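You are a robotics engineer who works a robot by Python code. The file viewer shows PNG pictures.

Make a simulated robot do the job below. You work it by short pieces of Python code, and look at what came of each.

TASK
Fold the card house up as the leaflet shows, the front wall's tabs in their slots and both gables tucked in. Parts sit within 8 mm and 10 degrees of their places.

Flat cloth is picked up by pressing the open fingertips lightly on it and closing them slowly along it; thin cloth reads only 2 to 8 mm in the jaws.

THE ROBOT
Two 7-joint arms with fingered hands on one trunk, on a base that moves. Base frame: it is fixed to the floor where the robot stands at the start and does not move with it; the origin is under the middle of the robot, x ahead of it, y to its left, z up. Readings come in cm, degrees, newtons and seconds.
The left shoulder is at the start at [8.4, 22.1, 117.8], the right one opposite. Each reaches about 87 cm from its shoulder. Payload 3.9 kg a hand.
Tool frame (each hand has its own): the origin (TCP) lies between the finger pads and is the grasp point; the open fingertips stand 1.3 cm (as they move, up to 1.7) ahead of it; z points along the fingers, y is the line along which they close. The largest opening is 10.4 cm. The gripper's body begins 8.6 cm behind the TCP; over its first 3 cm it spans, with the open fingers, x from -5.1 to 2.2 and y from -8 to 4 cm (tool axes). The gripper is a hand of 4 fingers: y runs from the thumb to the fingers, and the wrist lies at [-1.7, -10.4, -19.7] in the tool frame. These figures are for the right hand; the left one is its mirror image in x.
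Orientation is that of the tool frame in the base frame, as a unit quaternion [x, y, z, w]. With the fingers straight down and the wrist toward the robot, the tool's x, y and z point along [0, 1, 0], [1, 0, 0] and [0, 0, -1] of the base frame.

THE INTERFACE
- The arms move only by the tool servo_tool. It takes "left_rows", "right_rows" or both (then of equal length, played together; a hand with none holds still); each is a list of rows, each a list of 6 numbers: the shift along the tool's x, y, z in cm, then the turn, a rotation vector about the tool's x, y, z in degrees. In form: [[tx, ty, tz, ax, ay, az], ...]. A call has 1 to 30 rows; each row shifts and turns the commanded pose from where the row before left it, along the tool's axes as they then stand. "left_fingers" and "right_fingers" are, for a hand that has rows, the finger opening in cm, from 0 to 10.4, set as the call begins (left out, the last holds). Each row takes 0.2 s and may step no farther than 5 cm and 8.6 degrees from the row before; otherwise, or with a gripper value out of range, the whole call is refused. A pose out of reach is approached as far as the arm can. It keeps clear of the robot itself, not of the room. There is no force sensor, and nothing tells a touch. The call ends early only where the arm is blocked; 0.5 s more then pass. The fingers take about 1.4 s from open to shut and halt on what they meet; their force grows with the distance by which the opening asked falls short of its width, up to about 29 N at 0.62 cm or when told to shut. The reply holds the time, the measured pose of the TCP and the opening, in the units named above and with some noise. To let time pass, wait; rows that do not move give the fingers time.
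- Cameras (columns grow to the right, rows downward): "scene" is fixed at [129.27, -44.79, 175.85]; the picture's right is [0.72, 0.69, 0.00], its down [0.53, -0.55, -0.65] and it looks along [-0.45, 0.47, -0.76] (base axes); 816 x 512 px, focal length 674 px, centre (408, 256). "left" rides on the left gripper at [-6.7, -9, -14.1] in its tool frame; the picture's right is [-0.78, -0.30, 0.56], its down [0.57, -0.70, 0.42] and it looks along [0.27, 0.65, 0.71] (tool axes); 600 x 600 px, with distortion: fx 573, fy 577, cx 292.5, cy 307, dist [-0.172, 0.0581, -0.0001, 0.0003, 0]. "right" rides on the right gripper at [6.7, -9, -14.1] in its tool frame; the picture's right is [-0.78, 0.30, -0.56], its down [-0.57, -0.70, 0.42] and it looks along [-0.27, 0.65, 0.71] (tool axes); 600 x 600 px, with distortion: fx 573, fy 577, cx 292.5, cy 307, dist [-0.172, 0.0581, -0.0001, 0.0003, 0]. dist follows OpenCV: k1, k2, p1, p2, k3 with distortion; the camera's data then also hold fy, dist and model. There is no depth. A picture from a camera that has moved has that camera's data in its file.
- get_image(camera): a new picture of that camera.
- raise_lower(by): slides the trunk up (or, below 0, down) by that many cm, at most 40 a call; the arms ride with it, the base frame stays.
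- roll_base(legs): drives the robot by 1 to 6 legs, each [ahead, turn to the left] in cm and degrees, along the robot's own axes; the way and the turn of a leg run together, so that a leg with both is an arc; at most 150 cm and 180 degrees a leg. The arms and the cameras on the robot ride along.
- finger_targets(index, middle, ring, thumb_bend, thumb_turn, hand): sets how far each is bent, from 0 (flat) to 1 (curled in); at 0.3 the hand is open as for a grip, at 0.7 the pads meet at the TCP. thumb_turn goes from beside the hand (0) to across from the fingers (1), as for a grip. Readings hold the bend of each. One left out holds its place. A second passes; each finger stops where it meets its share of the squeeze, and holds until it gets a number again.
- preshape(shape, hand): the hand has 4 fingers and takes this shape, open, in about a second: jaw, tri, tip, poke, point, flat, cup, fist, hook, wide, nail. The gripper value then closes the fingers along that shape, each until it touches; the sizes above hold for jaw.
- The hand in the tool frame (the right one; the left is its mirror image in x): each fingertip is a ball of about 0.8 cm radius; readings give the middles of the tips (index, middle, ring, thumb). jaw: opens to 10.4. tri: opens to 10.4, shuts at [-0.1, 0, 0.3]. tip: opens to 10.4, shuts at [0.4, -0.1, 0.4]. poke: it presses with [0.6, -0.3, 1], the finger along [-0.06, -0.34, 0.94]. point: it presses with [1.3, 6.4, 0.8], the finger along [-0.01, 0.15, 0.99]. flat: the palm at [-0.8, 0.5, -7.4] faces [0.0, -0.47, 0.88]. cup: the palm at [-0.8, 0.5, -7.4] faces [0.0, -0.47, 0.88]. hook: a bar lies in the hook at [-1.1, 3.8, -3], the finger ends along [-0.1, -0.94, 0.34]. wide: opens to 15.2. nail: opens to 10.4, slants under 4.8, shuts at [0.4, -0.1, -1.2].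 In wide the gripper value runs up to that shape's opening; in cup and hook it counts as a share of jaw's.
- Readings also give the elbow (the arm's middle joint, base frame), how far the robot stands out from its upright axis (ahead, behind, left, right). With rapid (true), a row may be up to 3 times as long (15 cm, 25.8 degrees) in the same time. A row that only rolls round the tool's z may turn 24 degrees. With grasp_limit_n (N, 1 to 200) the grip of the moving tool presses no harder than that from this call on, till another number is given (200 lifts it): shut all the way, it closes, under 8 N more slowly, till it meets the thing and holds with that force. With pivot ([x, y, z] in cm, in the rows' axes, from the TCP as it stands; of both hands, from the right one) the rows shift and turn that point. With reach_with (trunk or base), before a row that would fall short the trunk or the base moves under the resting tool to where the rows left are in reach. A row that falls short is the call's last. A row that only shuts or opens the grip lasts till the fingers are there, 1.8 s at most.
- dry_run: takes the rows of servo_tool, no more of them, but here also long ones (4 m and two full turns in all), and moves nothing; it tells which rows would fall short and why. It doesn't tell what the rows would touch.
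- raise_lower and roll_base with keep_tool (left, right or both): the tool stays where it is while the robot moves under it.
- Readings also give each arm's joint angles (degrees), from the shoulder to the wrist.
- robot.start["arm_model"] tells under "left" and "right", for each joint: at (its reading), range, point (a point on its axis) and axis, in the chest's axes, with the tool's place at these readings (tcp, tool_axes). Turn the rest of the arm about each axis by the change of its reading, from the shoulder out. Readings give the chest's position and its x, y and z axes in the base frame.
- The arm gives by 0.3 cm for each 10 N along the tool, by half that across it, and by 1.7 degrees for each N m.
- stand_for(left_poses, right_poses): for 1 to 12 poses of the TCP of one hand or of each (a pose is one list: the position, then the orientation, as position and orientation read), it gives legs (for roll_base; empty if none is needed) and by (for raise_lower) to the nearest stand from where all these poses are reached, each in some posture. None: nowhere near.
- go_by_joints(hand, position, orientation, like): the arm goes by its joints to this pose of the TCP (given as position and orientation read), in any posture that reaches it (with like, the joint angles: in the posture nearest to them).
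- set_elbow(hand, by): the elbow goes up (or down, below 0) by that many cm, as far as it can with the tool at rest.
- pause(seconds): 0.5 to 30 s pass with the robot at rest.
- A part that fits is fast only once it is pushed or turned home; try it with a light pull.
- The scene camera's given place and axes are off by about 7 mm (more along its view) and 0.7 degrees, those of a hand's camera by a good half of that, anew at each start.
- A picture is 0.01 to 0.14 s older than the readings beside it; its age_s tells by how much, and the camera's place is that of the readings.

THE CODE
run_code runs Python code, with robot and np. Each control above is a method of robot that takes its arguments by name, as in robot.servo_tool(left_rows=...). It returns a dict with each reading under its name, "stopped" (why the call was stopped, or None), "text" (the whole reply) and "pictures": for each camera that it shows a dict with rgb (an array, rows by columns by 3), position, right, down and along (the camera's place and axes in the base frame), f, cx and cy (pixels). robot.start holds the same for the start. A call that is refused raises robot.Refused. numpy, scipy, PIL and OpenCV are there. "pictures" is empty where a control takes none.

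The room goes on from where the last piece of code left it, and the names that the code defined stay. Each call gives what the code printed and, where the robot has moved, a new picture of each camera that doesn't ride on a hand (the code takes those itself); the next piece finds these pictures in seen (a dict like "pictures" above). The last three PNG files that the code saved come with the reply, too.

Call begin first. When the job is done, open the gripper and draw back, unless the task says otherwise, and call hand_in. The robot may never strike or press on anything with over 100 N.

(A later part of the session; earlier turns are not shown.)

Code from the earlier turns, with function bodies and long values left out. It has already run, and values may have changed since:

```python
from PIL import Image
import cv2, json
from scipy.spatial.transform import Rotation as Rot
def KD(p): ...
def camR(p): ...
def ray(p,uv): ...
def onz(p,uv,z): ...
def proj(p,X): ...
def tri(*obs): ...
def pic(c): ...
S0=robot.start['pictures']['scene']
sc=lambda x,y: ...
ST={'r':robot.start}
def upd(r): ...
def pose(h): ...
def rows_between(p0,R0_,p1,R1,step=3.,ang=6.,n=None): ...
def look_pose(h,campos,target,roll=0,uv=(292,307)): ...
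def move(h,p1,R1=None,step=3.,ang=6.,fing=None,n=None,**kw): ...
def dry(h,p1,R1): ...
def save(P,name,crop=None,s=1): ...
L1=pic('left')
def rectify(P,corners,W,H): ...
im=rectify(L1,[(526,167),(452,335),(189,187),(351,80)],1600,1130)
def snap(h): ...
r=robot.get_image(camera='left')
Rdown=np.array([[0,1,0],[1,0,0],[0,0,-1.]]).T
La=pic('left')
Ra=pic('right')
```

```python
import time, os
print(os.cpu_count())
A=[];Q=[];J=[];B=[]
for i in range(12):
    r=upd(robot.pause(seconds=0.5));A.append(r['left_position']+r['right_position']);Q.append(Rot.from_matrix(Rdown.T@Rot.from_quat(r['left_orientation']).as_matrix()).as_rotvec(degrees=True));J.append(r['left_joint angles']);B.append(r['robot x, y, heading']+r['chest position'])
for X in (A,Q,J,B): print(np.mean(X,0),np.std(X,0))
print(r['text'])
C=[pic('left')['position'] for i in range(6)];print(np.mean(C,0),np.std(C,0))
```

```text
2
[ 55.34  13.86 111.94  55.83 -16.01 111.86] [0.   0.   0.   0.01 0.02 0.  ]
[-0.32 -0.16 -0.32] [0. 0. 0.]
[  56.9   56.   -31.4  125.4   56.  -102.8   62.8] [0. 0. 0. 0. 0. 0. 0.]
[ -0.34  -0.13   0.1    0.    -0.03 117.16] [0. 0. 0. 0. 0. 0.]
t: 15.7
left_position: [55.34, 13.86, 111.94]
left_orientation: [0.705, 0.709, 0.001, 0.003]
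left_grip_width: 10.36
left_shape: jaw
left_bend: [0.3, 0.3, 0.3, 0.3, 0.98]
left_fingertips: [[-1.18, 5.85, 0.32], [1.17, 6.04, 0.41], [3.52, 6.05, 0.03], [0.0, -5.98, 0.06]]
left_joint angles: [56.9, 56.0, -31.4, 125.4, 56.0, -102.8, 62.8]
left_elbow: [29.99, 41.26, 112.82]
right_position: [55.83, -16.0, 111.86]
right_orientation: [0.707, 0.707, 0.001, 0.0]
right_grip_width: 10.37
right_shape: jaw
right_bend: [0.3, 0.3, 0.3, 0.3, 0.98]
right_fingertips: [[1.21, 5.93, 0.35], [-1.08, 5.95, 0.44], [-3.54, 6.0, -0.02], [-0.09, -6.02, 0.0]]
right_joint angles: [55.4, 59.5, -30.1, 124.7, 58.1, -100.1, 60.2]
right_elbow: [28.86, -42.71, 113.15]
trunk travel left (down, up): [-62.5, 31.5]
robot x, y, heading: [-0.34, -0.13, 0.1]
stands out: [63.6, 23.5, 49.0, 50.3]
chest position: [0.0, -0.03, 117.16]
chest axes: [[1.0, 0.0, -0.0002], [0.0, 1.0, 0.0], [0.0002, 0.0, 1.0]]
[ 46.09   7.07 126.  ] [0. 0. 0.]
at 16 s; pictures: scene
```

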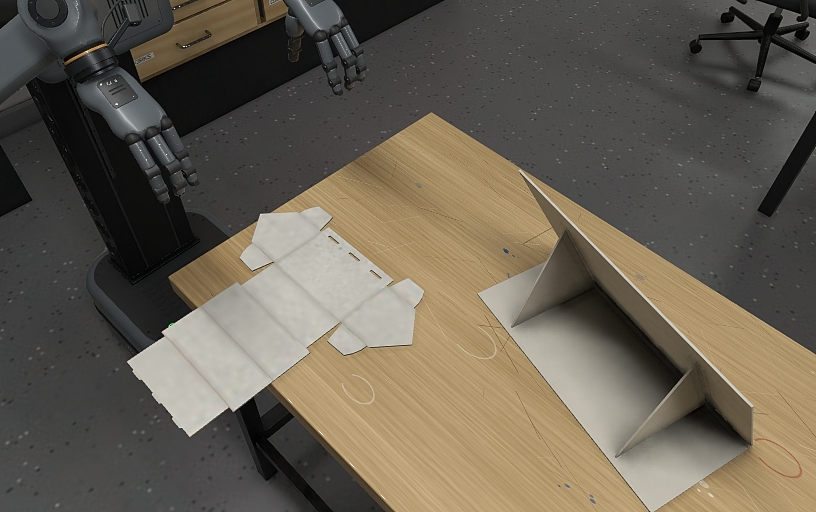

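```python
import pickle
CMD={}
def sync(h=None):
    for k in ([h] if h else ['left','right']): CMD[k]=pose(k)
def apply_rows(p,R,rows):
    for w in rows:
        p=p+R@np.array(w[:3]);R=R@Rot.from_rotvec(w[3:],degrees=True).as_matrix()
    return p,R
def path_rows(h,poses,step=3.,ang=6.):
    p,R=CMD[h];rows=[]
    for p1,R1 in poses:
        p1=np.array(p1,float);R1=R if R1 is None else R1
        rows+=rows_between(p,R,p1,R1,step,ang);p,R=p1,R1
    return rows
def report(h):
    p,R=pose(h);pc,Rc=CMD[h];r=ST['r']
    print(h,'at',p,'meas-cmd',p-pc,'rot',Rot.from_matrix(R@Rc.T).as_rotvec(degrees=True),'w',r[h+'_grip_width'],'J',np.array(r[h+'_joint angles']).round().astype(int).tolist(),'t',r['t'])
def play(rows,fing=None,quiet=False,**kw):
    # rows: dict hand->rows
    n=max(len(v) for v in rows.values())
    rows={h:v+[[0.]*6]*(n-len(v)) for h,v in rows.items()}
    for i in range(0,n,30):
        a={h+'_rows':v[i:i+30] for h,v in rows.items()}
        if fing and i==0: a.update({h+'_fingers':f for h,f in fing.items()})
        r=upd(robot.servo_tool(**a,**kw))
        for h,v in rows.items(): CMD[h]=apply_rows(*CMD[h],v[i:i+30])
        extra=[l for l in r['text'].split('\n') if l.split(':')[0] not in r]
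        if extra: print('TEXT',extra)
        if r['stopped']:
            print('STOPPED',r['stopped'])
            for h in rows: report(h);sync(h)
            return False
    if not quiet:
        for h in rows: report(h)
    return True
def go(h,p1,R1=None,step=3.,ang=6.,fing=None,**kw):
    return play({h:path_rows(h,[(p1,R1)],step,ang)},{h:fing} if fing is not None else None,**kw)
def gopath(h,poses,step=3.,ang=6.,fing=None,**kw):
    return play({h:path_rows(h,poses,step,ang)},{h:fing} if fing is not None else None,**kw)
def dryp(h,poses):
    p,R=CMD[h];rows=[]
    k=max(1,30//len(poses))
    for p1,R1 in poses:
        p1=np.array(p1,float);rows+=rows_between(p,R,p1,R1,n=min(k,8));p,R=p1,R1
    return robot.dry_run(**{h+'_rows':rows})['text']
r=upd(robot.roll_base(legs=[[12,0]]));print(r['text']);sync()
for h,sg in (('left',1),('right',-1)):
  for cp,tg,roll in [([55,12*sg,125],[70,-5,86],0),([55,12*sg,125],[70,-5,86],-45*sg),([52,25*sg-5,118],[70,-5,86],-45*sg),([62,8*sg-5,128],[70,-5,86],-60*sg)]:
    p,R=look_pose(h,np.array(cp,float),tg,roll,(300+100*sg,230))
    print(h,cp,roll,p,R[:,2],R[:,1],dryp(h,[(p,R)])[:100])
```

```text
t: 17.1
left_position: [66.83, 13.89, 112.13]
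left_orientation: [0.705, 0.709, 0.002, 0.003]
left_grip_width: 10.36
left_shape: jaw
left_bend: [0.3, 0.3, 0.3, 0.3, 0.98]
left_fingertips: [[-1.18, 5.85, 0.32], [1.17, 6.04, 0.41], [3.52, 6.05, 0.03], [0.0, -5.98, 0.06]]
left_joint angles: [56.9, 56.0, -31.4, 125.4, 56.0, -102.9, 62.8]
left_elbow: [41.36, 41.38, 112.91]
right_position: [67.53, -15.91, 112.04]
right_orientation: [0.706, 0.708, 0.002, 0.001]
right_grip_width: 10.38
right_shape: jaw
right_bend: [0.3, 0.3, 0.3, 0.3, 0.98]
right_fingertips: [[1.21, 5.93, 0.35], [-1.08, 5.95, 0.44], [-3.54, 6.0, -0.02], [-0.09, -6.02, 0.0]]
right_joint angles: [55.4, 59.5, -30.0, 124.7, 58.1, -100.1, 60.2]
right_elbow: [40.74, -42.5, 113.39]
trunk travel left (down, up): [-62.5, 31.5]
robot x, y, heading: [11.68, -0.08, 0.1]
stands out: [63.3, 23.5, 49.0, 50.3]
chest position: [11.66, 0.08, 117.22]
chest axes: [[1.0, 0.0018, 0.0024], [-0.0018, 1.0, 0.0], [-0.0024, 0.0, 1.0]]
left [55, 12, 125] 0 [ 59.72  11.59 107.62] [-0.36 -0.22 -0.9 ] [ 0.89 -0.37 -0.27] every row is in reach
left fingertips at the last pose, as now bent (base frame): [[64.8, 8.3, 106.1
left [55, 12, 125] -45 [ 55.59   8.66 107.3 ] [-0.29 -0.67 -0.68] [ 0.85  0.14 -0.51] every row is in reach
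left fingertips at the last pose, as now bent (base frame): [[61.3, 8.5, 104.6
left [52, 20, 118] -45 [ 54.67  13.27 101.5 ] [-0.27 -0.76 -0.59] [ 0.92 -0.03 -0.38] every row is in reach
left fingertips at the last pose, as now bent (base frame): [[60.6, 12.2, 99.8
left [62, 3, 128] -60 [ 58.8    1.44 110.33] [-0.26 -0.67 -0.69] [ 0.61  0.44 -0.66] every row is in reach
left fingertips at the last pose, as now bent (base frame): [[63.5, 3.2, 106.5
right [55, -12, 125] 0 [ 57.33 -13.94 107.24] [-0.36  0.32 -0.88] [ 0.92 -0.01 -0.38] every row is in reach
right fingertips at the last pose, as now bent (base frame): [[63.0, -12.7, 10
right [55, -12, 125] 45 [ 55.06  -9.62 107.14] [-0.07  0.72 -0.69] [ 0.67 -0.48 -0.57] right hand would fall short: row 8 (row 8: joint 4, 6 at its end (1 is at the shoulder); short by 1.
right [52, -30, 118] 45 [ 54.57 -22.78 101.69] [-0.28  0.78 -0.56] [ 0.92  0.05 -0.38] every row is in reach
right fingertips at the last pose, as now bent (base frame): [[60.4, -21.5, 10
right [62, -13, 128] 60 [ 58.96 -10.93 110.36] [-0.25  0.69 -0.67] [ 0.62 -0.42 -0.67] every row is in reach
right fingertips at the last pose, as now bent (base frame): [[63.6, -12.5, 10
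at 17 s; pictures: scene
```

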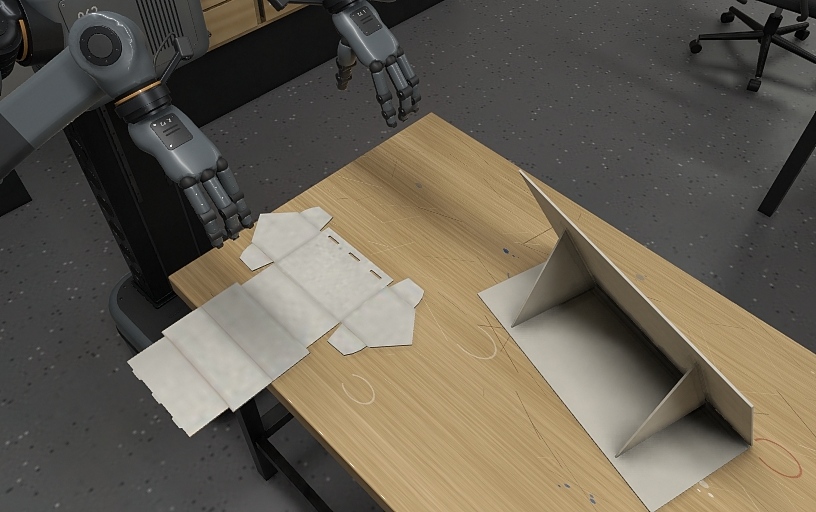

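```python
CAL=[]
def calshot(h):
    P=pic(h);P['hand']=h;P['meas']=pose(h);P['cmd']=CMD[h];CAL.append(P);return P
go('right',[62,-36,114],Rdown)
h='left';sg=1
for cp,tg,roll in [([55,12,125],[70,-5,86],0),([55,12,125],[70,-5,86],-45),([52,20,118],[70,-5,86],-45),([62,3,128],[70,-5,86],-60),([66,8,126],[72,-3,86],-30),([60,25,116],[72,0,86],-60),([56,8,117],[70,0,86],-15)]:
    p,R=look_pose(h,np.array(cp,float),tg,roll,(300+100*sg,230))
    t=dryp(h,[(p,R)])
    if not t.startswith('every'): print('skip',t[:150]);continue
    go(h,p,R);calshot(h)
go('left',[62,28,114],Rdown)
h='right';sg=-1
for cp,tg,roll in [([55,-12,125],[70,-5,86],0),([52,-30,118],[70,-10,86],45),([62,-13,128],[70,-8,86],60),([66,-18,126],[72,-10,86],30),([60,-38,116],[70,-15,86],60),([54,-22,117],[68,-22,86],15),([56,-12,117],[70,-5,86],15)]:
    p,R=look_pose(h,np.array(cp,float),tg,roll,(300+100*sg,230))
    t=dryp(h,[(p,R)])
    if not t.startswith('every'): print('skip',t[:150]);continue
    go(h,p,R);calshot(h)
go('right',[60,-36,114],Rdown)
def sheet(Ps,name,cols=4,s=0.7):
    w=int(600*s);rows=(len(Ps)+cols-1)//cols;im=Image.new('RGB',(w*cols,w*rows))
    for i,P in enumerate(Ps): im.paste(Image.fromarray(P['rgb']).resize((w,w)),(w*(i%cols),w*(i//cols)))
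    im.save(name)
sheet(CAL,'cal.png')
```

```text
right at [ 62.07 -35.89 113.89] meas-cmd [ 0.07  0.11 -0.11] rot [ 0.08 -0.08  0.16] w 10.38 J [18, 75, 15, 126, 73, -95, 35] t 19.0
left at [ 60.07  11.51 107.47] meas-cmd [ 0.35 -0.08 -0.15] rot [-0.15  0.24 -0.09] w 10.36 J [44, 57, -18, 126, 85, -95, 51] t 20.6
left at [ 55.88   8.7  107.35] meas-cmd [0.29 0.04 0.05] rot [ 0.04 -0.06  0.14] w 10.36 J [31, 59, -11, 140, 83, -91, 100] t 22.7
left at [ 54.85  13.28 101.41] meas-cmd [ 0.18  0.01 -0.09] rot [-0.19 -0.04  0.11] w 10.36 J [2, 55, 3, 142, 81, -75, 73] t 23.8
left at [ 59.01   1.42 110.33] meas-cmd [ 0.21 -0.02 -0.  ] rot [ 0.02  0.19 -0.05] w 10.36 J [61, 51, -33, 126, 88, -101, 130] t 25.8
left at [ 65.5    9.19 108.15] meas-cmd [0.18 0.06 0.12] rot [ 0.02  0.01 -0.12] w 10.36 J [62, 51, -33, 104, 90, -101, 64] t 27.9
left at [60.36 17.3  99.92] meas-cmd [0.28 0.23 0.1 ] rot [ 0.12 -0.3   0.04] w 10.36 J [11, 65, -4, 124, 98, -70, 68] t 29.9
left at [58.84  8.57 99.31] meas-cmd [0.24 0.14 0.14] rot [0.27 0.12 0.24] w 10.36 J [38, 63, -33, 136, 68, -83, 90] t 31.5
left at [ 62.32  28.27 114.  ] meas-cmd [ 0.32  0.27 -0.  ] rot [-0.16 -0.    0.16] w 10.36 J [30, 88, -2, 132, 79, -86, 51] t 33.8
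right at [ 57.4  -13.87 107.2 ] meas-cmd [ 0.07  0.07 -0.04] rot [-0.03  0.25  0.03] w 10.38 J [40, 65, -17, 134, 86, -98, 76] t 35.8
right at [ 54.72 -23.99 101.33] meas-cmd [ 0.12 -0.06  0.1 ] rot [ 0.07 -0.14 -0.26] w 10.38 J [-10, 56, 21, 136, 90, -81, 64] t 37.4
right at [ 59.01 -10.8  110.3 ] meas-cmd [ 0.14 -0.1  -0.1 ] rot [-0.35  0.23 -0.04] w 10.38 J [50, 66, -21, 132, 93, -101, 134] t 39.4
right at [ 64.62 -19.43 107.87] meas-cmd [ 0.27 -0.07 -0.24] rot [0.27 0.19 0.16] w 10.38 J [54, 65, -26, 106, 96, -102, 62] t 41.7
right at [ 59.5  -30.2   99.66] meas-cmd [ 0.11  0.14 -0.04] rot [ 0.05 -0.03 -0.26] w 10.38 J [3, 74, 7, 108, 114, -79, 46] t 43.4
right at [ 55.3  -23.04  98.82] meas-cmd [ 0.07  0.12 -0.24] rot [-0.01 -0.17 -0.16] w 10.38 J [-49, 106, 45, 144, 80, -55, 109] t 45.8
right at [ 58.47 -12.05  98.82] meas-cmd [ 0.16  0.09 -0.31] rot [ 0.09  0.27 -0.16] w 10.38 J [-50, 134, 49, 133, 96, -36, 91] t 47.3
right at [ 60.21 -35.88 113.8 ] meas-cmd [ 0.21  0.12 -0.2 ] rot [-0.16  0.32 -0.16] w 10.38 J [-36, 100, 57, 127, 90, -71, 39] t 49.8
at 50 s; pictures: scene, cal.png
```

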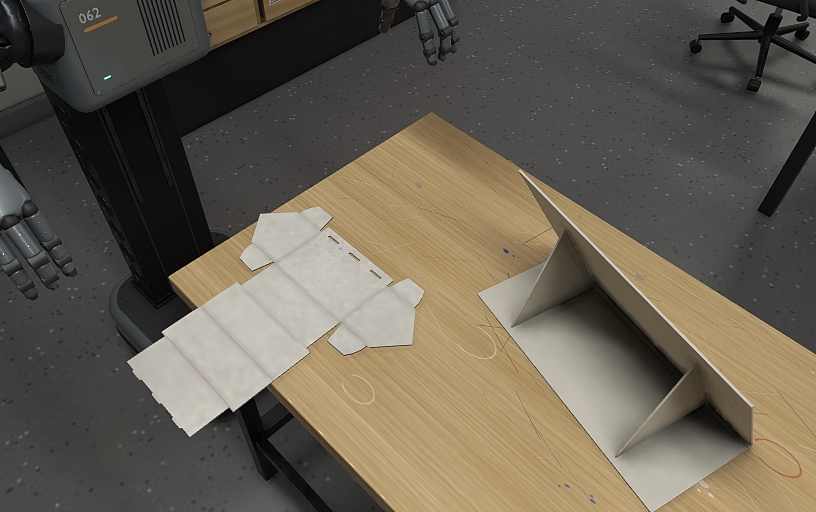

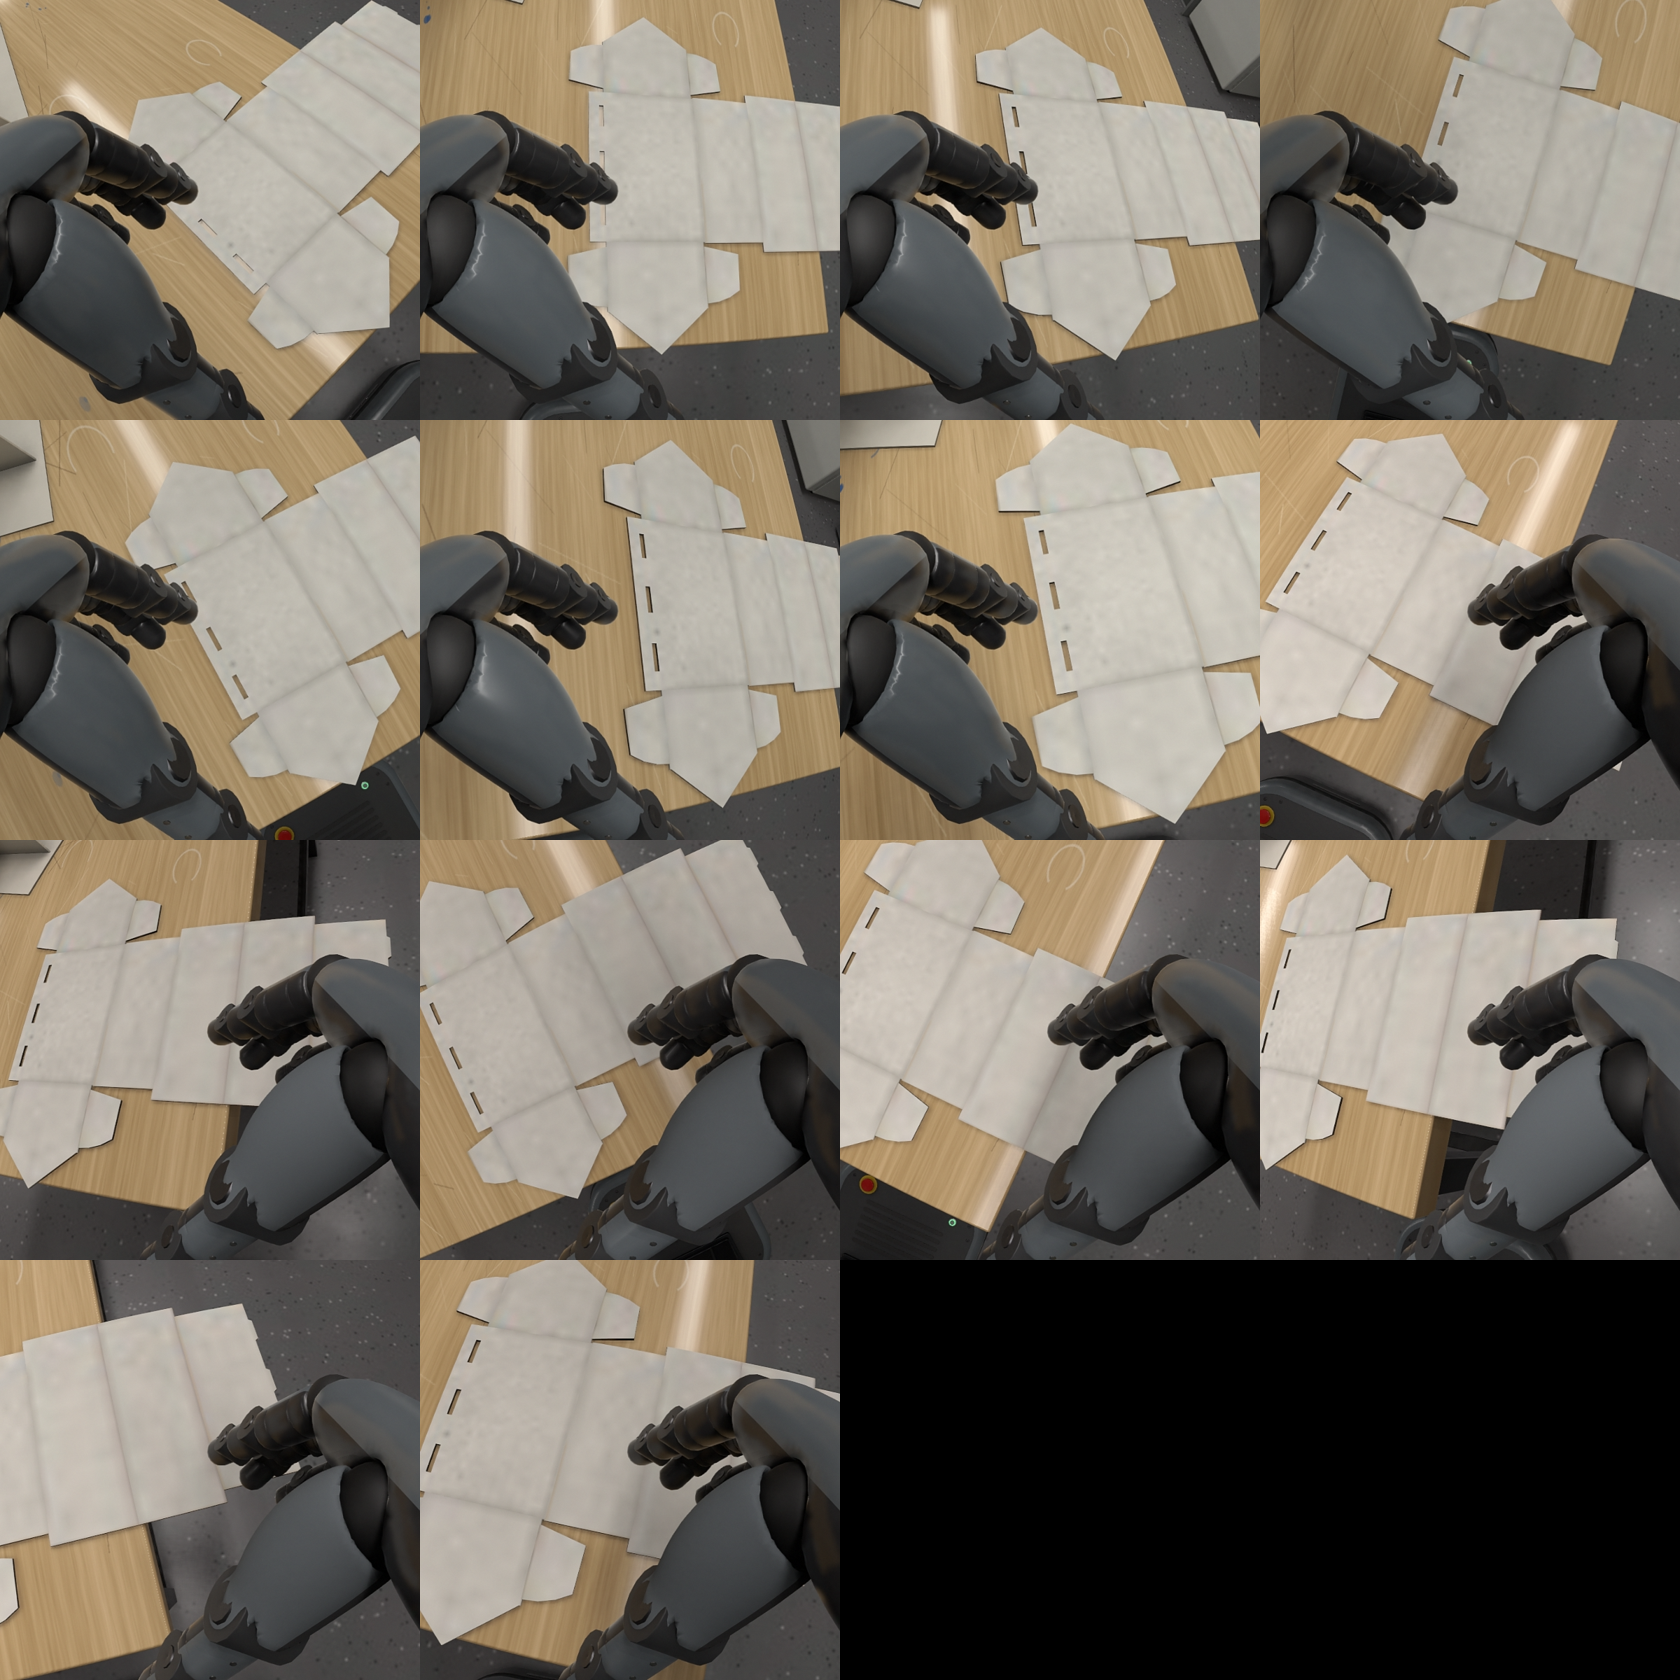

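```python
save(CAL[5],'a.png',s=2);save(CAL[8],'b.png',s=2);save(CAL[12],'c.png',s=2)
```

```text
at 50 s; pictures: a.png, b.png, c.png
```

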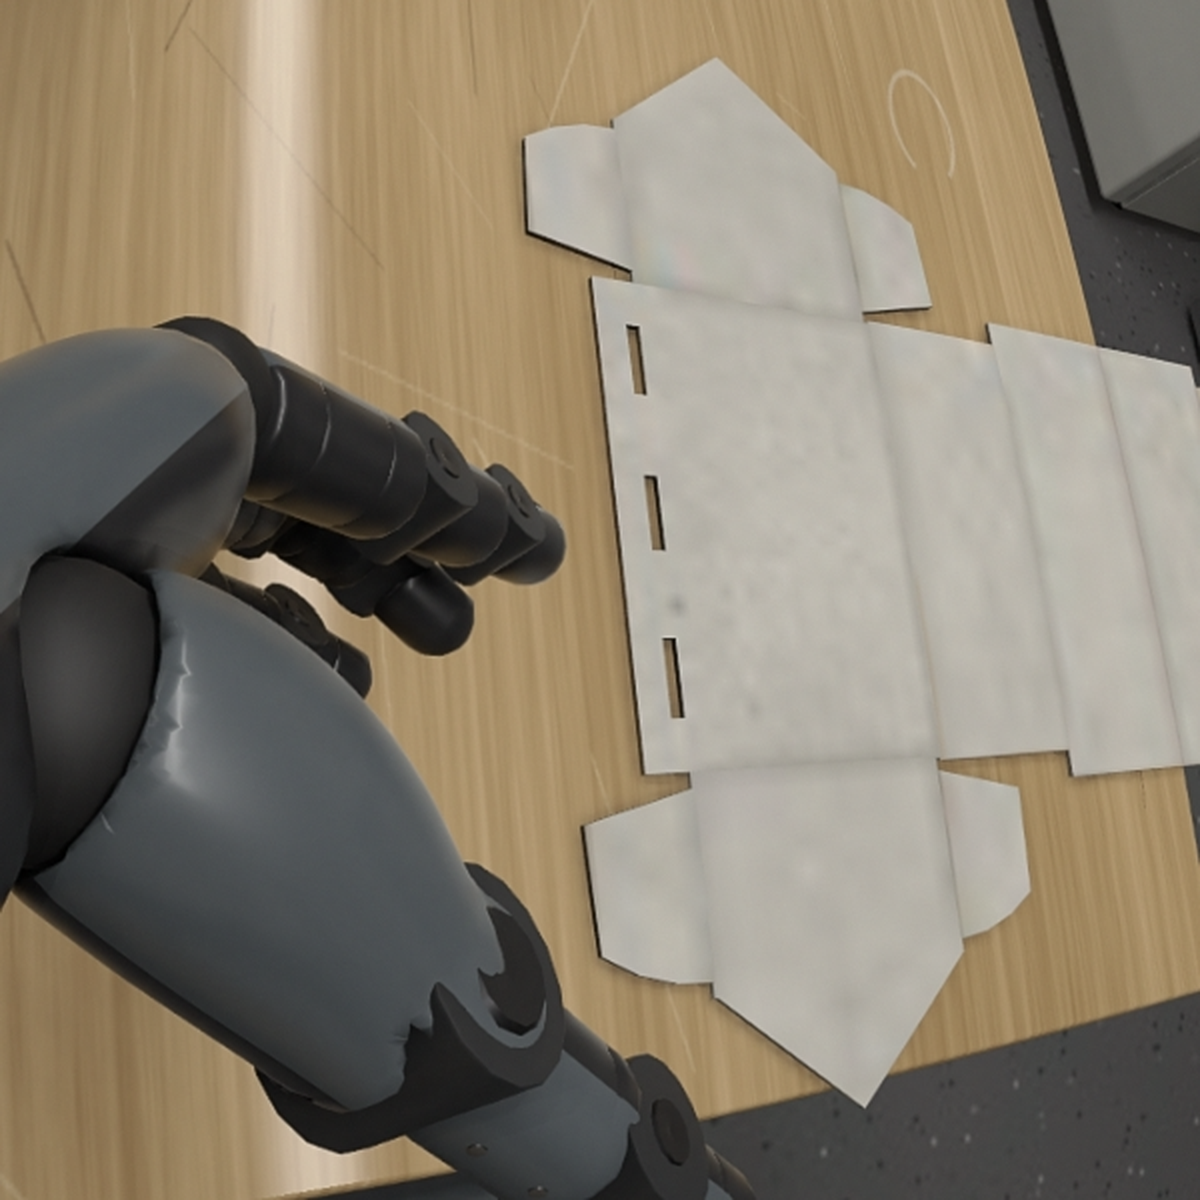

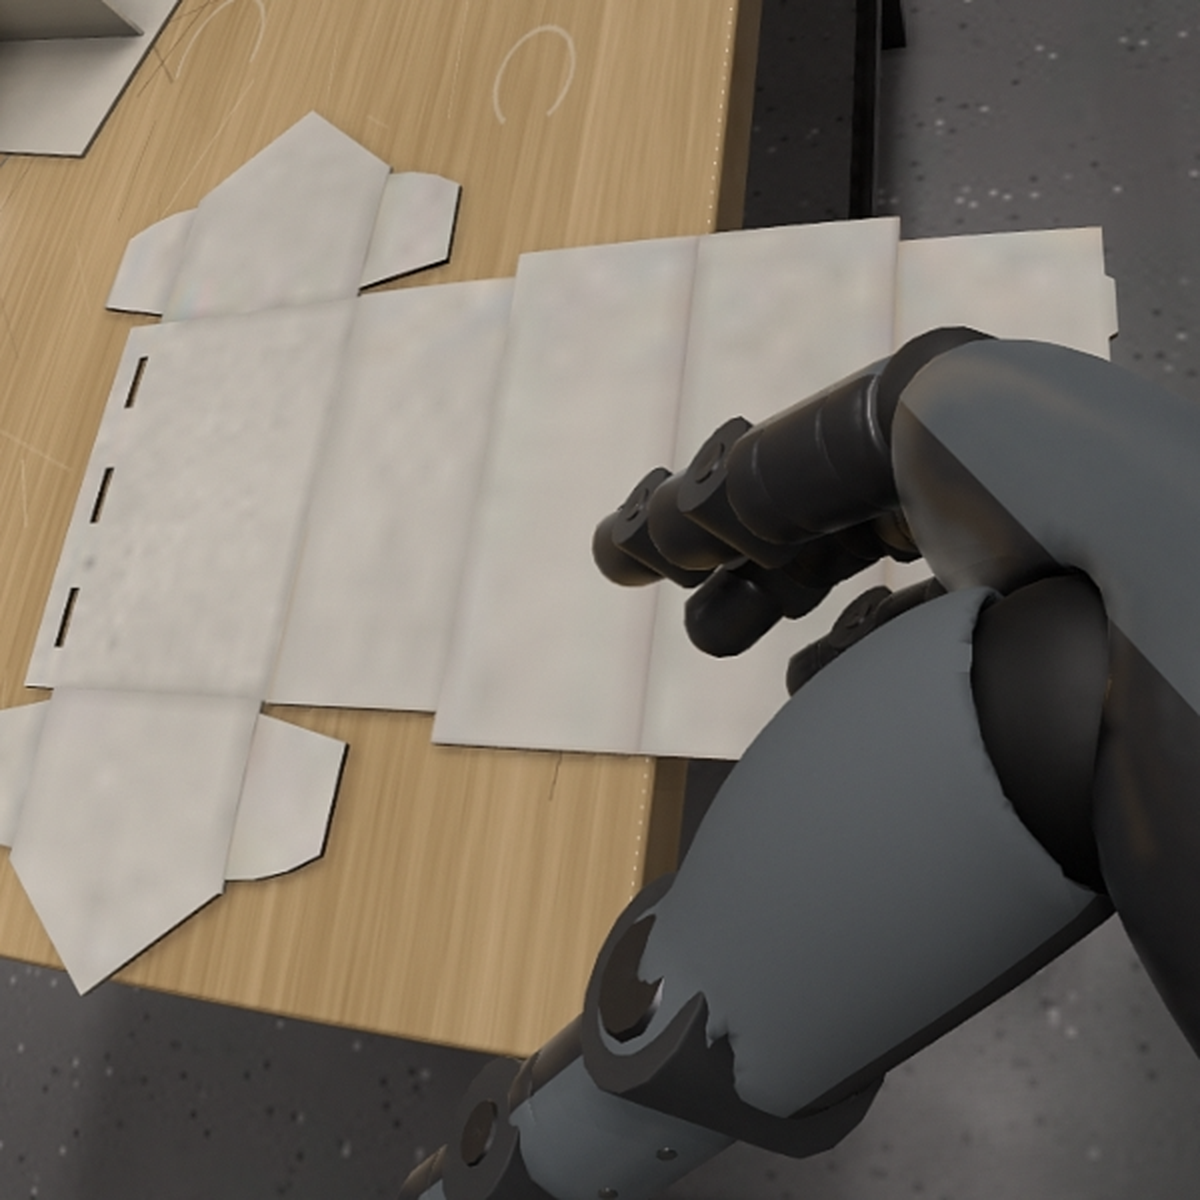

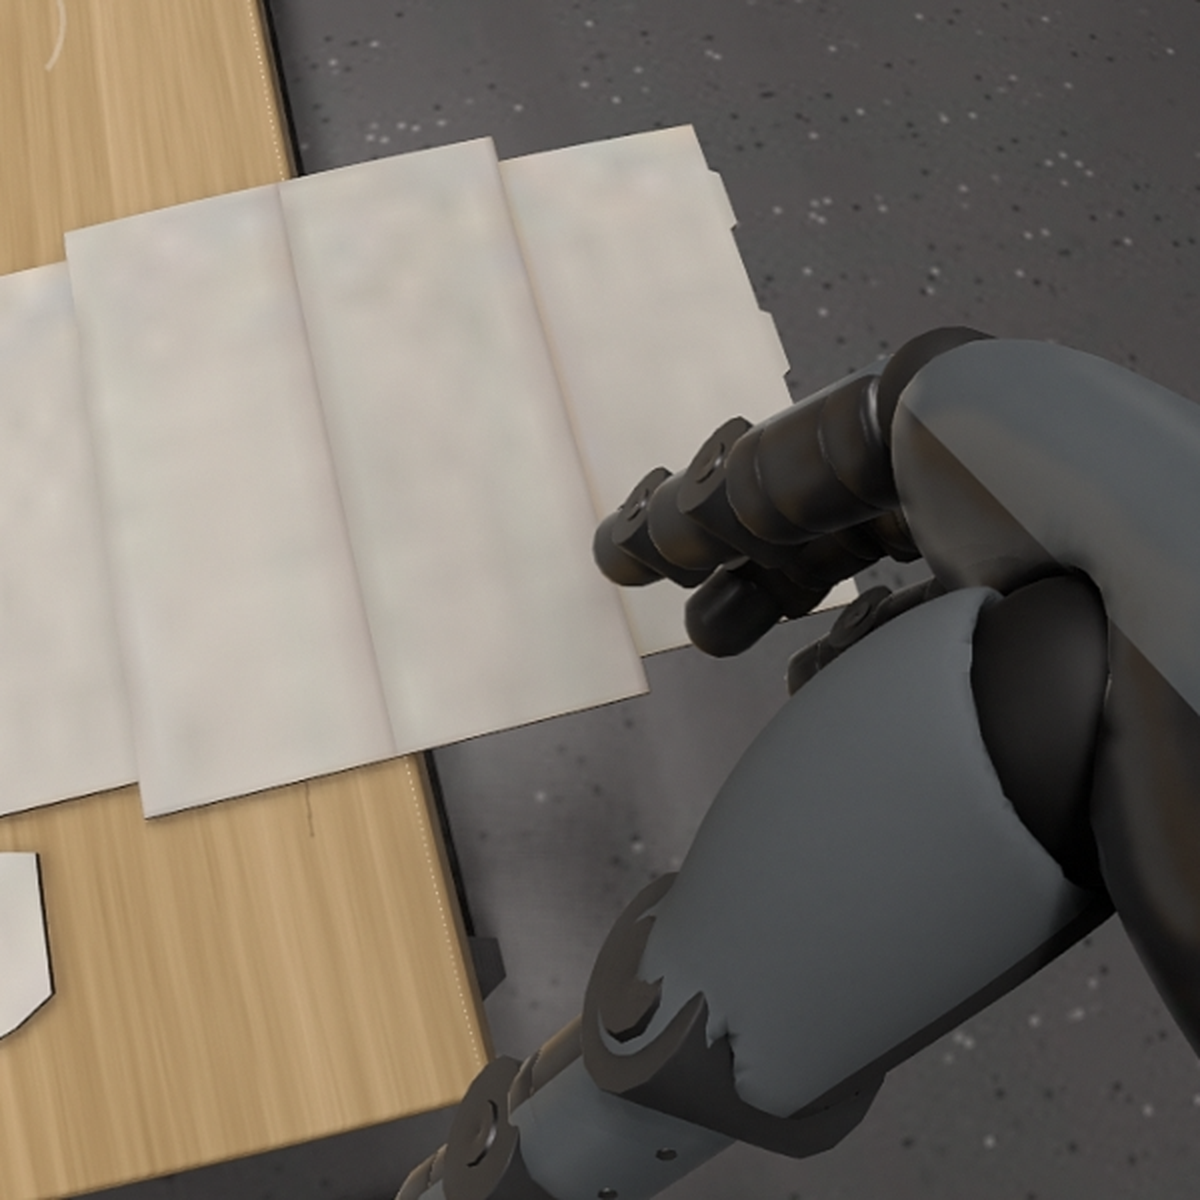

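```python
from scipy.optimize import least_squares
from scipy.ndimage import map_coordinates, gaussian_filter
h2=lambda x,y:(x/2-.5,y/2-.5)
a=CAL[5];b=CAL[8];c=CAL[12]
# outline, going round
pts={'F_fl':(a,592,277),'gF_a':(a,632,282),'fFL0':(a,632,270),'fFL1':(a,527,231),'fFL2':(a,525,137),'gF_l':(a,614,121),'gF_t':(a,716,58),'gF_r':(a,835,172),
'fFR2':(a,911,224),'fFR1':(a,931,306),'fFR0':(a,864,311),'B_f0':(a,866,321),'B_f1':(a,991,344),'R_f0':(a,988,324),'R_f2':(c,492,137),'W_f0':(c,498,162),'W_f1':(c,692,125),
'W_n1':(c,862,602),'W_n0':(c,640,656),'R_n2':(c,649,692),'R_n0':(a,1073,775),'B_n1':(a,1068,750),'B_n0':(a,938,758),'fNR0':(a,940,771),'fNR1':(a,1018,787),'fNR2':(a,1031,890),
'gN_r':(a,963,950),'gN_t':(a,866,1107),'gN_l':(a,716,995),'fNL2':(a,601,955),'fNL1':(a,585,826),'fNL0':(a,692,789),'gN_a':(a,690,772),'F_nl':(a,645,773)}
names=list(pts);X0=np.array([onz(P,h2(x,y),86.0) for P,x,y in pts.values()])
E=[('fFL0','fFL1'),('fFL1','fFL2'),('gF_l','gF_t'),('gF_t','gF_r'),('fFR2','fFR1'),('fFR1','fFR0'),('B_f0','B_f1'),('R_f0','R_f2'),('W_f0','W_f1'),('W_n1','W_n0'),('R_n2','R_n0'),('B_n1','B_n0'),('fNR0','fNR1'),('fNR1','fNR2'),('gN_r','gN_t'),('gN_t','gN_l'),('fNL2','fNL1'),('fNL1','fNL0'),('F_nl','F_fl'),('gN_a','F_nl'),('F_fl','gF_a'),('B_f1','R_f0'),('R_f2','W_f0'),('W_n0','R_n2'),('R_n0','B_n1')]
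E=[(names.index(u),names.index(v)) for u,v in E]
def cardmask(P):
    im=P['rgb'].astype(float);return (im[...,2]>0.8*im[...,0])&(im[...,1]>125)
def fproj(pos,Rc,P,X):
    Xc=(X-pos)@Rc;q=Xc[:,:2]/Xc[:,2:];K,D=KD(P);r2=(q**2).sum(1,keepdims=True)
    return q*(1+D[0]*r2+D[1]*r2**2)*[K[0,0],K[1,1]]+K[:2,2]
VIEWS=CAL+[S0]
def rough(P,X):
    uv=proj(P,X);m=cardmask(P).astype(np.float32);H,W=m.shape
    t=np.zeros((H+80,W+80),np.float32);cv2.fillPoly(t,[np.int32(np.round(uv+40))],1)
    sc_=cv2.matchTemplate(t,m-0.35,cv2.TM_CCORR);j,i=np.unravel_index(sc_.argmax(),sc_.shape);return np.array([40-i,40-j],float)
SH=[rough(P,X0) for P in VIEWS];print(np.array(SH).T)
def detect(P,pos,Rc,X,shift,rng):
    im=P['rgb'].astype(float);B=im[...,2];m=cardmask(P).astype(float);H,W=B.shape;out=[]
    for k,(i,j) in enumerate(E):
        L=np.linalg.norm(X[i]-X[j]);n=int(max(2,L*1.5));ts=np.linspace(0.3/L,1-0.3/L,n) if L>1 else np.array([.4,.6])
        Y=X[i]+ts[:,None]*(X[j]-X[i]);u=fproj(pos,Rc,P,Y)+shift;u2=fproj(pos,Rc,P,Y+0.01*(X[j]-X[i]))+shift
        for t,p,q in zip(ts,u,u2):
            if not(8<p[0]<W-8 and 8<p[1]<H-8):continue
            d=(q-p)/np.linalg.norm(q-p);nn=np.array([d[1],-d[0]])
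            s=np.arange(-rng-2,rng+2.01,.25);xy=p+s[:,None]*nn
            v=map_coordinates(B,[xy[:,1],xy[:,0]],order=1,mode='nearest');mm=map_coordinates(m,[xy[:,1],xy[:,0]],order=1,mode='nearest')
            if mm[:4].mean()<.99 or mm[-4:].mean()>.01: continue
            hi=v[:6].mean();k0=np.argmax(v<hi-28)
            if k0<4: continue
            lo=v[k0:k0+7].min();th=(hi+lo)/2;k1=np.argmax(v<th)
            ss=s[k1-1]+.25*(v[k1-1]-th)/(v[k1-1]-v[k1])
            out.append((k,t,*(p+ss*nn),*nn))
    return np.array(out)
nv=len(VIEWS)
def campose(x,k):
    P=VIEWS[k];pos=np.array(P['position'],float);Rc=Rot.from_matrix(camR(P)).as_matrix()
    if 'hand' in P:
        o=x[:6] if P['hand']=='left' else x[6:12]
        pos=pos+Rc@o[:3];Rc=Rc@Rot.from_rotvec(o[3:],degrees=True).as_matrix()
    e=x[12+6*k:18+6*k];return pos+e[:3],Rot.from_rotvec(e[3:],degrees=True).as_matrix()@Rc
def getX(x): return X0+x[12+6*nv:].reshape(-1,3)
Ei=np.array(E)
def res(x):
    X=getX(x);r=[x[:3]/.4,x[3:6]/.4,x[6:9]/.4,x[9:12]/.4]
    for k,D in enumerate(DET):
        e=x[12+6*k:18+6*k];r.append(e/([.12]*3+[.2]*3) if k<nv-1 else e/1.)
        pos,Rc=campose(x,k);ii=Ei[D[:,0].astype(int)];Y=X[ii[:,0]]+D[:,1:2]*(X[ii[:,1]]-X[ii[:,0]])
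        d=((fproj(pos,Rc,VIEWS[k],Y)-D[:,2:4])*D[:,4:6]).sum(1)/0.7
        r.append(np.sign(d)*np.sqrt(2*(np.sqrt(1+d*d)-1)))
    dX=x[12+6*nv:].reshape(-1,3);r.append(((dX-dX.mean(0))/[.5,.5,.5]).ravel())
    return np.concatenate(r)
x=np.zeros(12+6*nv+3*len(X0));t0=time.time()
for it,rng in enumerate((5,3,2.5)):
    DET=[detect(P,*campose(x,k),getX(x),SH[k] if it==0 else 0,rng) for k,P in enumerate(VIEWS)]
    s=least_squares(res,x,max_nfev=8);x=s.x;print([len(d) for d in DET],np.sqrt(np.mean(s.fun**2)),time.time()-t0)
print(x[:12]);print(x[12:12+6*nv].reshape(-1,6))
for n,X in zip(names,getX(x)): print(n,X)
```

```text
[[  5.   8.   5.  11.   5.   0.  11.  23.  19.  17.  22.  18.   0.  28. -13.]
 [ -8.   2.   2.   3.  -9.   0.  -3.   4.  -4. -14.   2.  -3.  -1.   1.   7.]]
[129, 137, 148, 113, 128, 148, 115, 97, 122, 93, 74, 102, 59, 93, 137] 0.43094267008609205 10.166385889053345
[145, 149, 171, 117, 137, 165, 123, 128, 167, 134, 101, 157, 65, 123, 167] 0.28746552282635074 20.00498342514038
[144, 150, 173, 114, 136, 164, 122, 129, 168, 134, 99, 156, 75, 123, 175] 0.2746279442542392 28.006436347961426
[ 0.54  0.08  0.16  0.21  0.07 -0.16 -0.09 -0.03 -0.07 -0.25 -0.27  0.1 ]
[[ 0.07  0.01 -0.   -0.06 -0.03  0.03]
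 [ 0.05  0.02 -0.08  0.    0.01  0.03]
 [-0.07  0.01  0.07  0.05 -0.05 -0.03]
 [ 0.01 -0.04  0.04 -0.09  0.07  0.01]
 [ 0.02 -0.01  0.05 -0.05 -0.04  0.03]
 [-0.03 -0.06  0.01 -0.09 -0.03 -0.03]
 [-0.01 -0.   -0.07  0.11 -0.02  0.04]
 [-0.02  0.1  -0.01  0.06  0.08 -0.05]
 [ 0.01 -0.05 -0.02  0.04  0.06 -0.06]
 [-0.02  0.02 -0.01 -0.06 -0.01  0.04]
 [ 0.04 -0.04 -0.   -0.04 -0.09  0.02]
 [ 0.01  0.01  0.01  0.07 -0.    0.01]
 [-0.08 -0.02  0.05  0.04  0.09 -0.01]
 [ 0.03  0.04 -0.03  0.   -0.    0.07]
 [-0.87  0.51 -0.07  0.3  -0.94 -0.56]]
F_fl [79.1   6.49 85.33]
gF_a [79.03  4.91 85.35]
fFL0 [79.56  4.78 85.28]
fFL1 [80.59  8.62 85.27]
fFL2 [84.03  8.41 85.33]
gF_l [85.69  4.84 85.32]
gF_t [90.14 -0.77 85.33]
gF_r [85.6  -5.83 85.31]
fFR2 [83.36 -9.54 85.32]
fFR1 [79.96 -9.57 85.3 ]
fFR0 [79.14 -5.27 85.26]
B_f0 [78.84 -5.32 85.34]
B_f1 [ 78.61 -12.79  85.26]
R_f0 [ 79.65 -12.83  85.29]
R_f2 [ 79.19 -27.36  85.26]
W_f0 [ 78.14 -27.3   85.24]
W_f1 [ 77.85 -35.26  85.28]
W_n1 [ 60.54 -34.69  85.34]
W_n0 [ 60.82 -26.73  85.29]
R_n2 [ 59.76 -26.65  85.3 ]
R_n0 [ 60.29 -12.16  85.27]
B_n1 [ 61.34 -12.2   85.27]
B_n0 [61.58 -4.69 85.31]
fNR0 [61.29 -4.66 85.33]
fNR1 [60.18 -8.91 85.32]
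fNR2 [56.7  -8.63 85.32]
gN_r [54.79 -4.76 85.32]
gN_t [50.61  0.57 85.33]
gN_l [55.42  5.87 85.27]
fNL2 [57.41  9.32 85.29]
fNL1 [60.82  9.32 85.25]
fNL0 [61.55  5.45 85.34]
gN_a [62.08  5.49 85.31]
F_nl [62.13  7.07 85.33]
at 50 s; pictures: none, as the robot has not moved
```

```python
XC=x.copy();XV=getX(x)
def fix(P,h=None):
    P=dict(P);pos=np.array(P['position'],float);Rc=Rot.from_matrix(camR(P)).as_matrix()
    if h in('left','right'):
        o=XC[:6] if h=='left' else XC[6:12]
        pos=pos+Rc@o[:3];Rc=Rc@Rot.from_rotvec(o[3:],degrees=True).as_matrix()
    else:
        e=XC[12+6*(nv-1):12+6*nv];pos=pos+e[:3];Rc=Rot.from_rotvec(e[3:],degrees=True).as_matrix()@Rc
    P['position']=pos;P['right'],P['down'],P['along']=Rc.T;return P
def setpose(P,pos,Rc):
    P=dict(P);P['position']=pos;P['right'],P['down'],P['along']=Rc.T;return P
def shot(c): return fix(pic(c),c)
VF=[setpose(P,*campose(XC,k)) for k,P in enumerate(VIEWS)]
N=dict(zip(names,XV))
d=(N['R_f0']-N['R_n0'])+(N['R_f2']-N['R_n2'])+(N['F_fl']-N['F_nl'])+(N['W_f1']-N['W_n1'])
yaw0=np.degrees(np.arctan2(d[1],d[0]));O0=(N['B_f0']+N['B_n0'])/2;O0[2]=85.3
def Rz(a): return Rot.from_euler('z',a,degrees=True).as_matrix()
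def Rx(a): return Rot.from_euler('x',a,degrees=True).as_matrix()
def Ry(a): return Rot.from_euler('y',a,degrees=True).as_matrix()
print(yaw0,O0)
for n in names: print(n,Rz(yaw0).T@(N[n]-O0),end='; ')
def ortho(P,O,A,B,ar,br,s):
    aa,bb=np.meshgrid(np.arange(ar[0],ar[1],1/s),np.arange(br[1],br[0],-1/s))
    X=O+aa.reshape(-1,1)*A+bb.reshape(-1,1)*B
    uv=fproj(np.array(P['position']),camR(P),P,X).reshape(*aa.shape,2).astype(np.float32)
    return cv2.remap(P['rgb'],uv[...,0],uv[...,1],cv2.INTER_CUBIC)
def grid(im,ar,br,s,g=1):
    im=im.copy()
    for a in np.arange(np.ceil(ar[0]),ar[1],g):
        for b in np.arange(np.ceil(br[0]),br[1],g):
            cv2.circle(im,(int(round((a-ar[0])*s)),int(round((br[1]-b)*s))),1,(255,0,0),-1)
        cv2.putText(im,'%d'%a,(int((a-ar[0])*s)-5,12),0,.4,(0,0,255),1)
    for b in np.arange(np.ceil(br[0]),br[1],g): cv2.putText(im,'%d'%b,(0,int((br[1]-b)*s)+4),0,.4,(0,0,255),1)
    return im
U,Vv=Rz(yaw0)[:,0],Rz(yaw0)[:,1]
Image.fromarray(grid(ortho(VF[6],O0,U,Vv,(-21,21),(-6,16),40),(-21,21),(-6,16),40)).save('a.png')
Image.fromarray(grid(ortho(VF[9],O0,U,Vv,(-11,11),(-32,0),40),(-11,11),(-32,0),40)).save('b.png')
Image.fromarray(grid(ortho(VF[12],O0,U,Vv,(-11,11),(-32,-20),70),(-11,11),(-32,-20),70)).save('c.png')
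```

```text
-1.9784184263483566 [70.21 -5.   85.3 ]
F_fl [ 8.49 11.8   0.03]; gF_a [ 8.47 10.22  0.05]; fFL0 [ 9.01 10.1  -0.02]; fFL1 [ 9.9  13.98 -0.03]; fFL2 [13.35 13.89  0.03]; gF_l [15.13 10.38  0.02]; gF_t [19.77  4.92  0.03]; gF_r [15.4  -0.3   0.01]; fFR2 [13.29 -4.08  0.02]; fFR1 [ 9.9  -4.23  0.  ]; fFR0 [ 8.93  0.04 -0.04]; B_f0 [ 8.63 -0.02  0.04]; B_f1 [ 8.66 -7.49 -0.04]; R_f0 [ 9.7  -7.5  -0.01]; R_f2 [  9.74 -22.03  -0.04]; W_f0 [  8.69 -22.01  -0.06]; W_f1 [  8.68 -29.97  -0.02]; W_n1 [ -8.64 -30.     0.04]; W_n0 [ -8.64 -22.03  -0.01]; R_n2 [ -9.7  -21.99   0.  ]; R_n0 [-9.67 -7.5  -0.03]; B_n1 [-8.62 -7.5  -0.03]; B_n0 [-8.63  0.02  0.01]; fNR0 [-8.93  0.04  0.03]; fNR1 [-9.89 -4.25  0.02]; fNR2 [-13.38  -4.09   0.02]; gN_r [-15.42  -0.29   0.02]; gN_t [-19.79   4.9    0.03]; gN_l [-15.16  10.36  -0.03]; fNL2 [-13.29  13.87  -0.01]; fNL1 [-9.88 13.99 -0.05]; fNL0 [-9.02 10.15  0.04]; gN_a [-8.49 10.21  0.01]; F_nl [-8.49 11.79  0.03];
at 50 s; pictures: a.png, b.png, c.png
```

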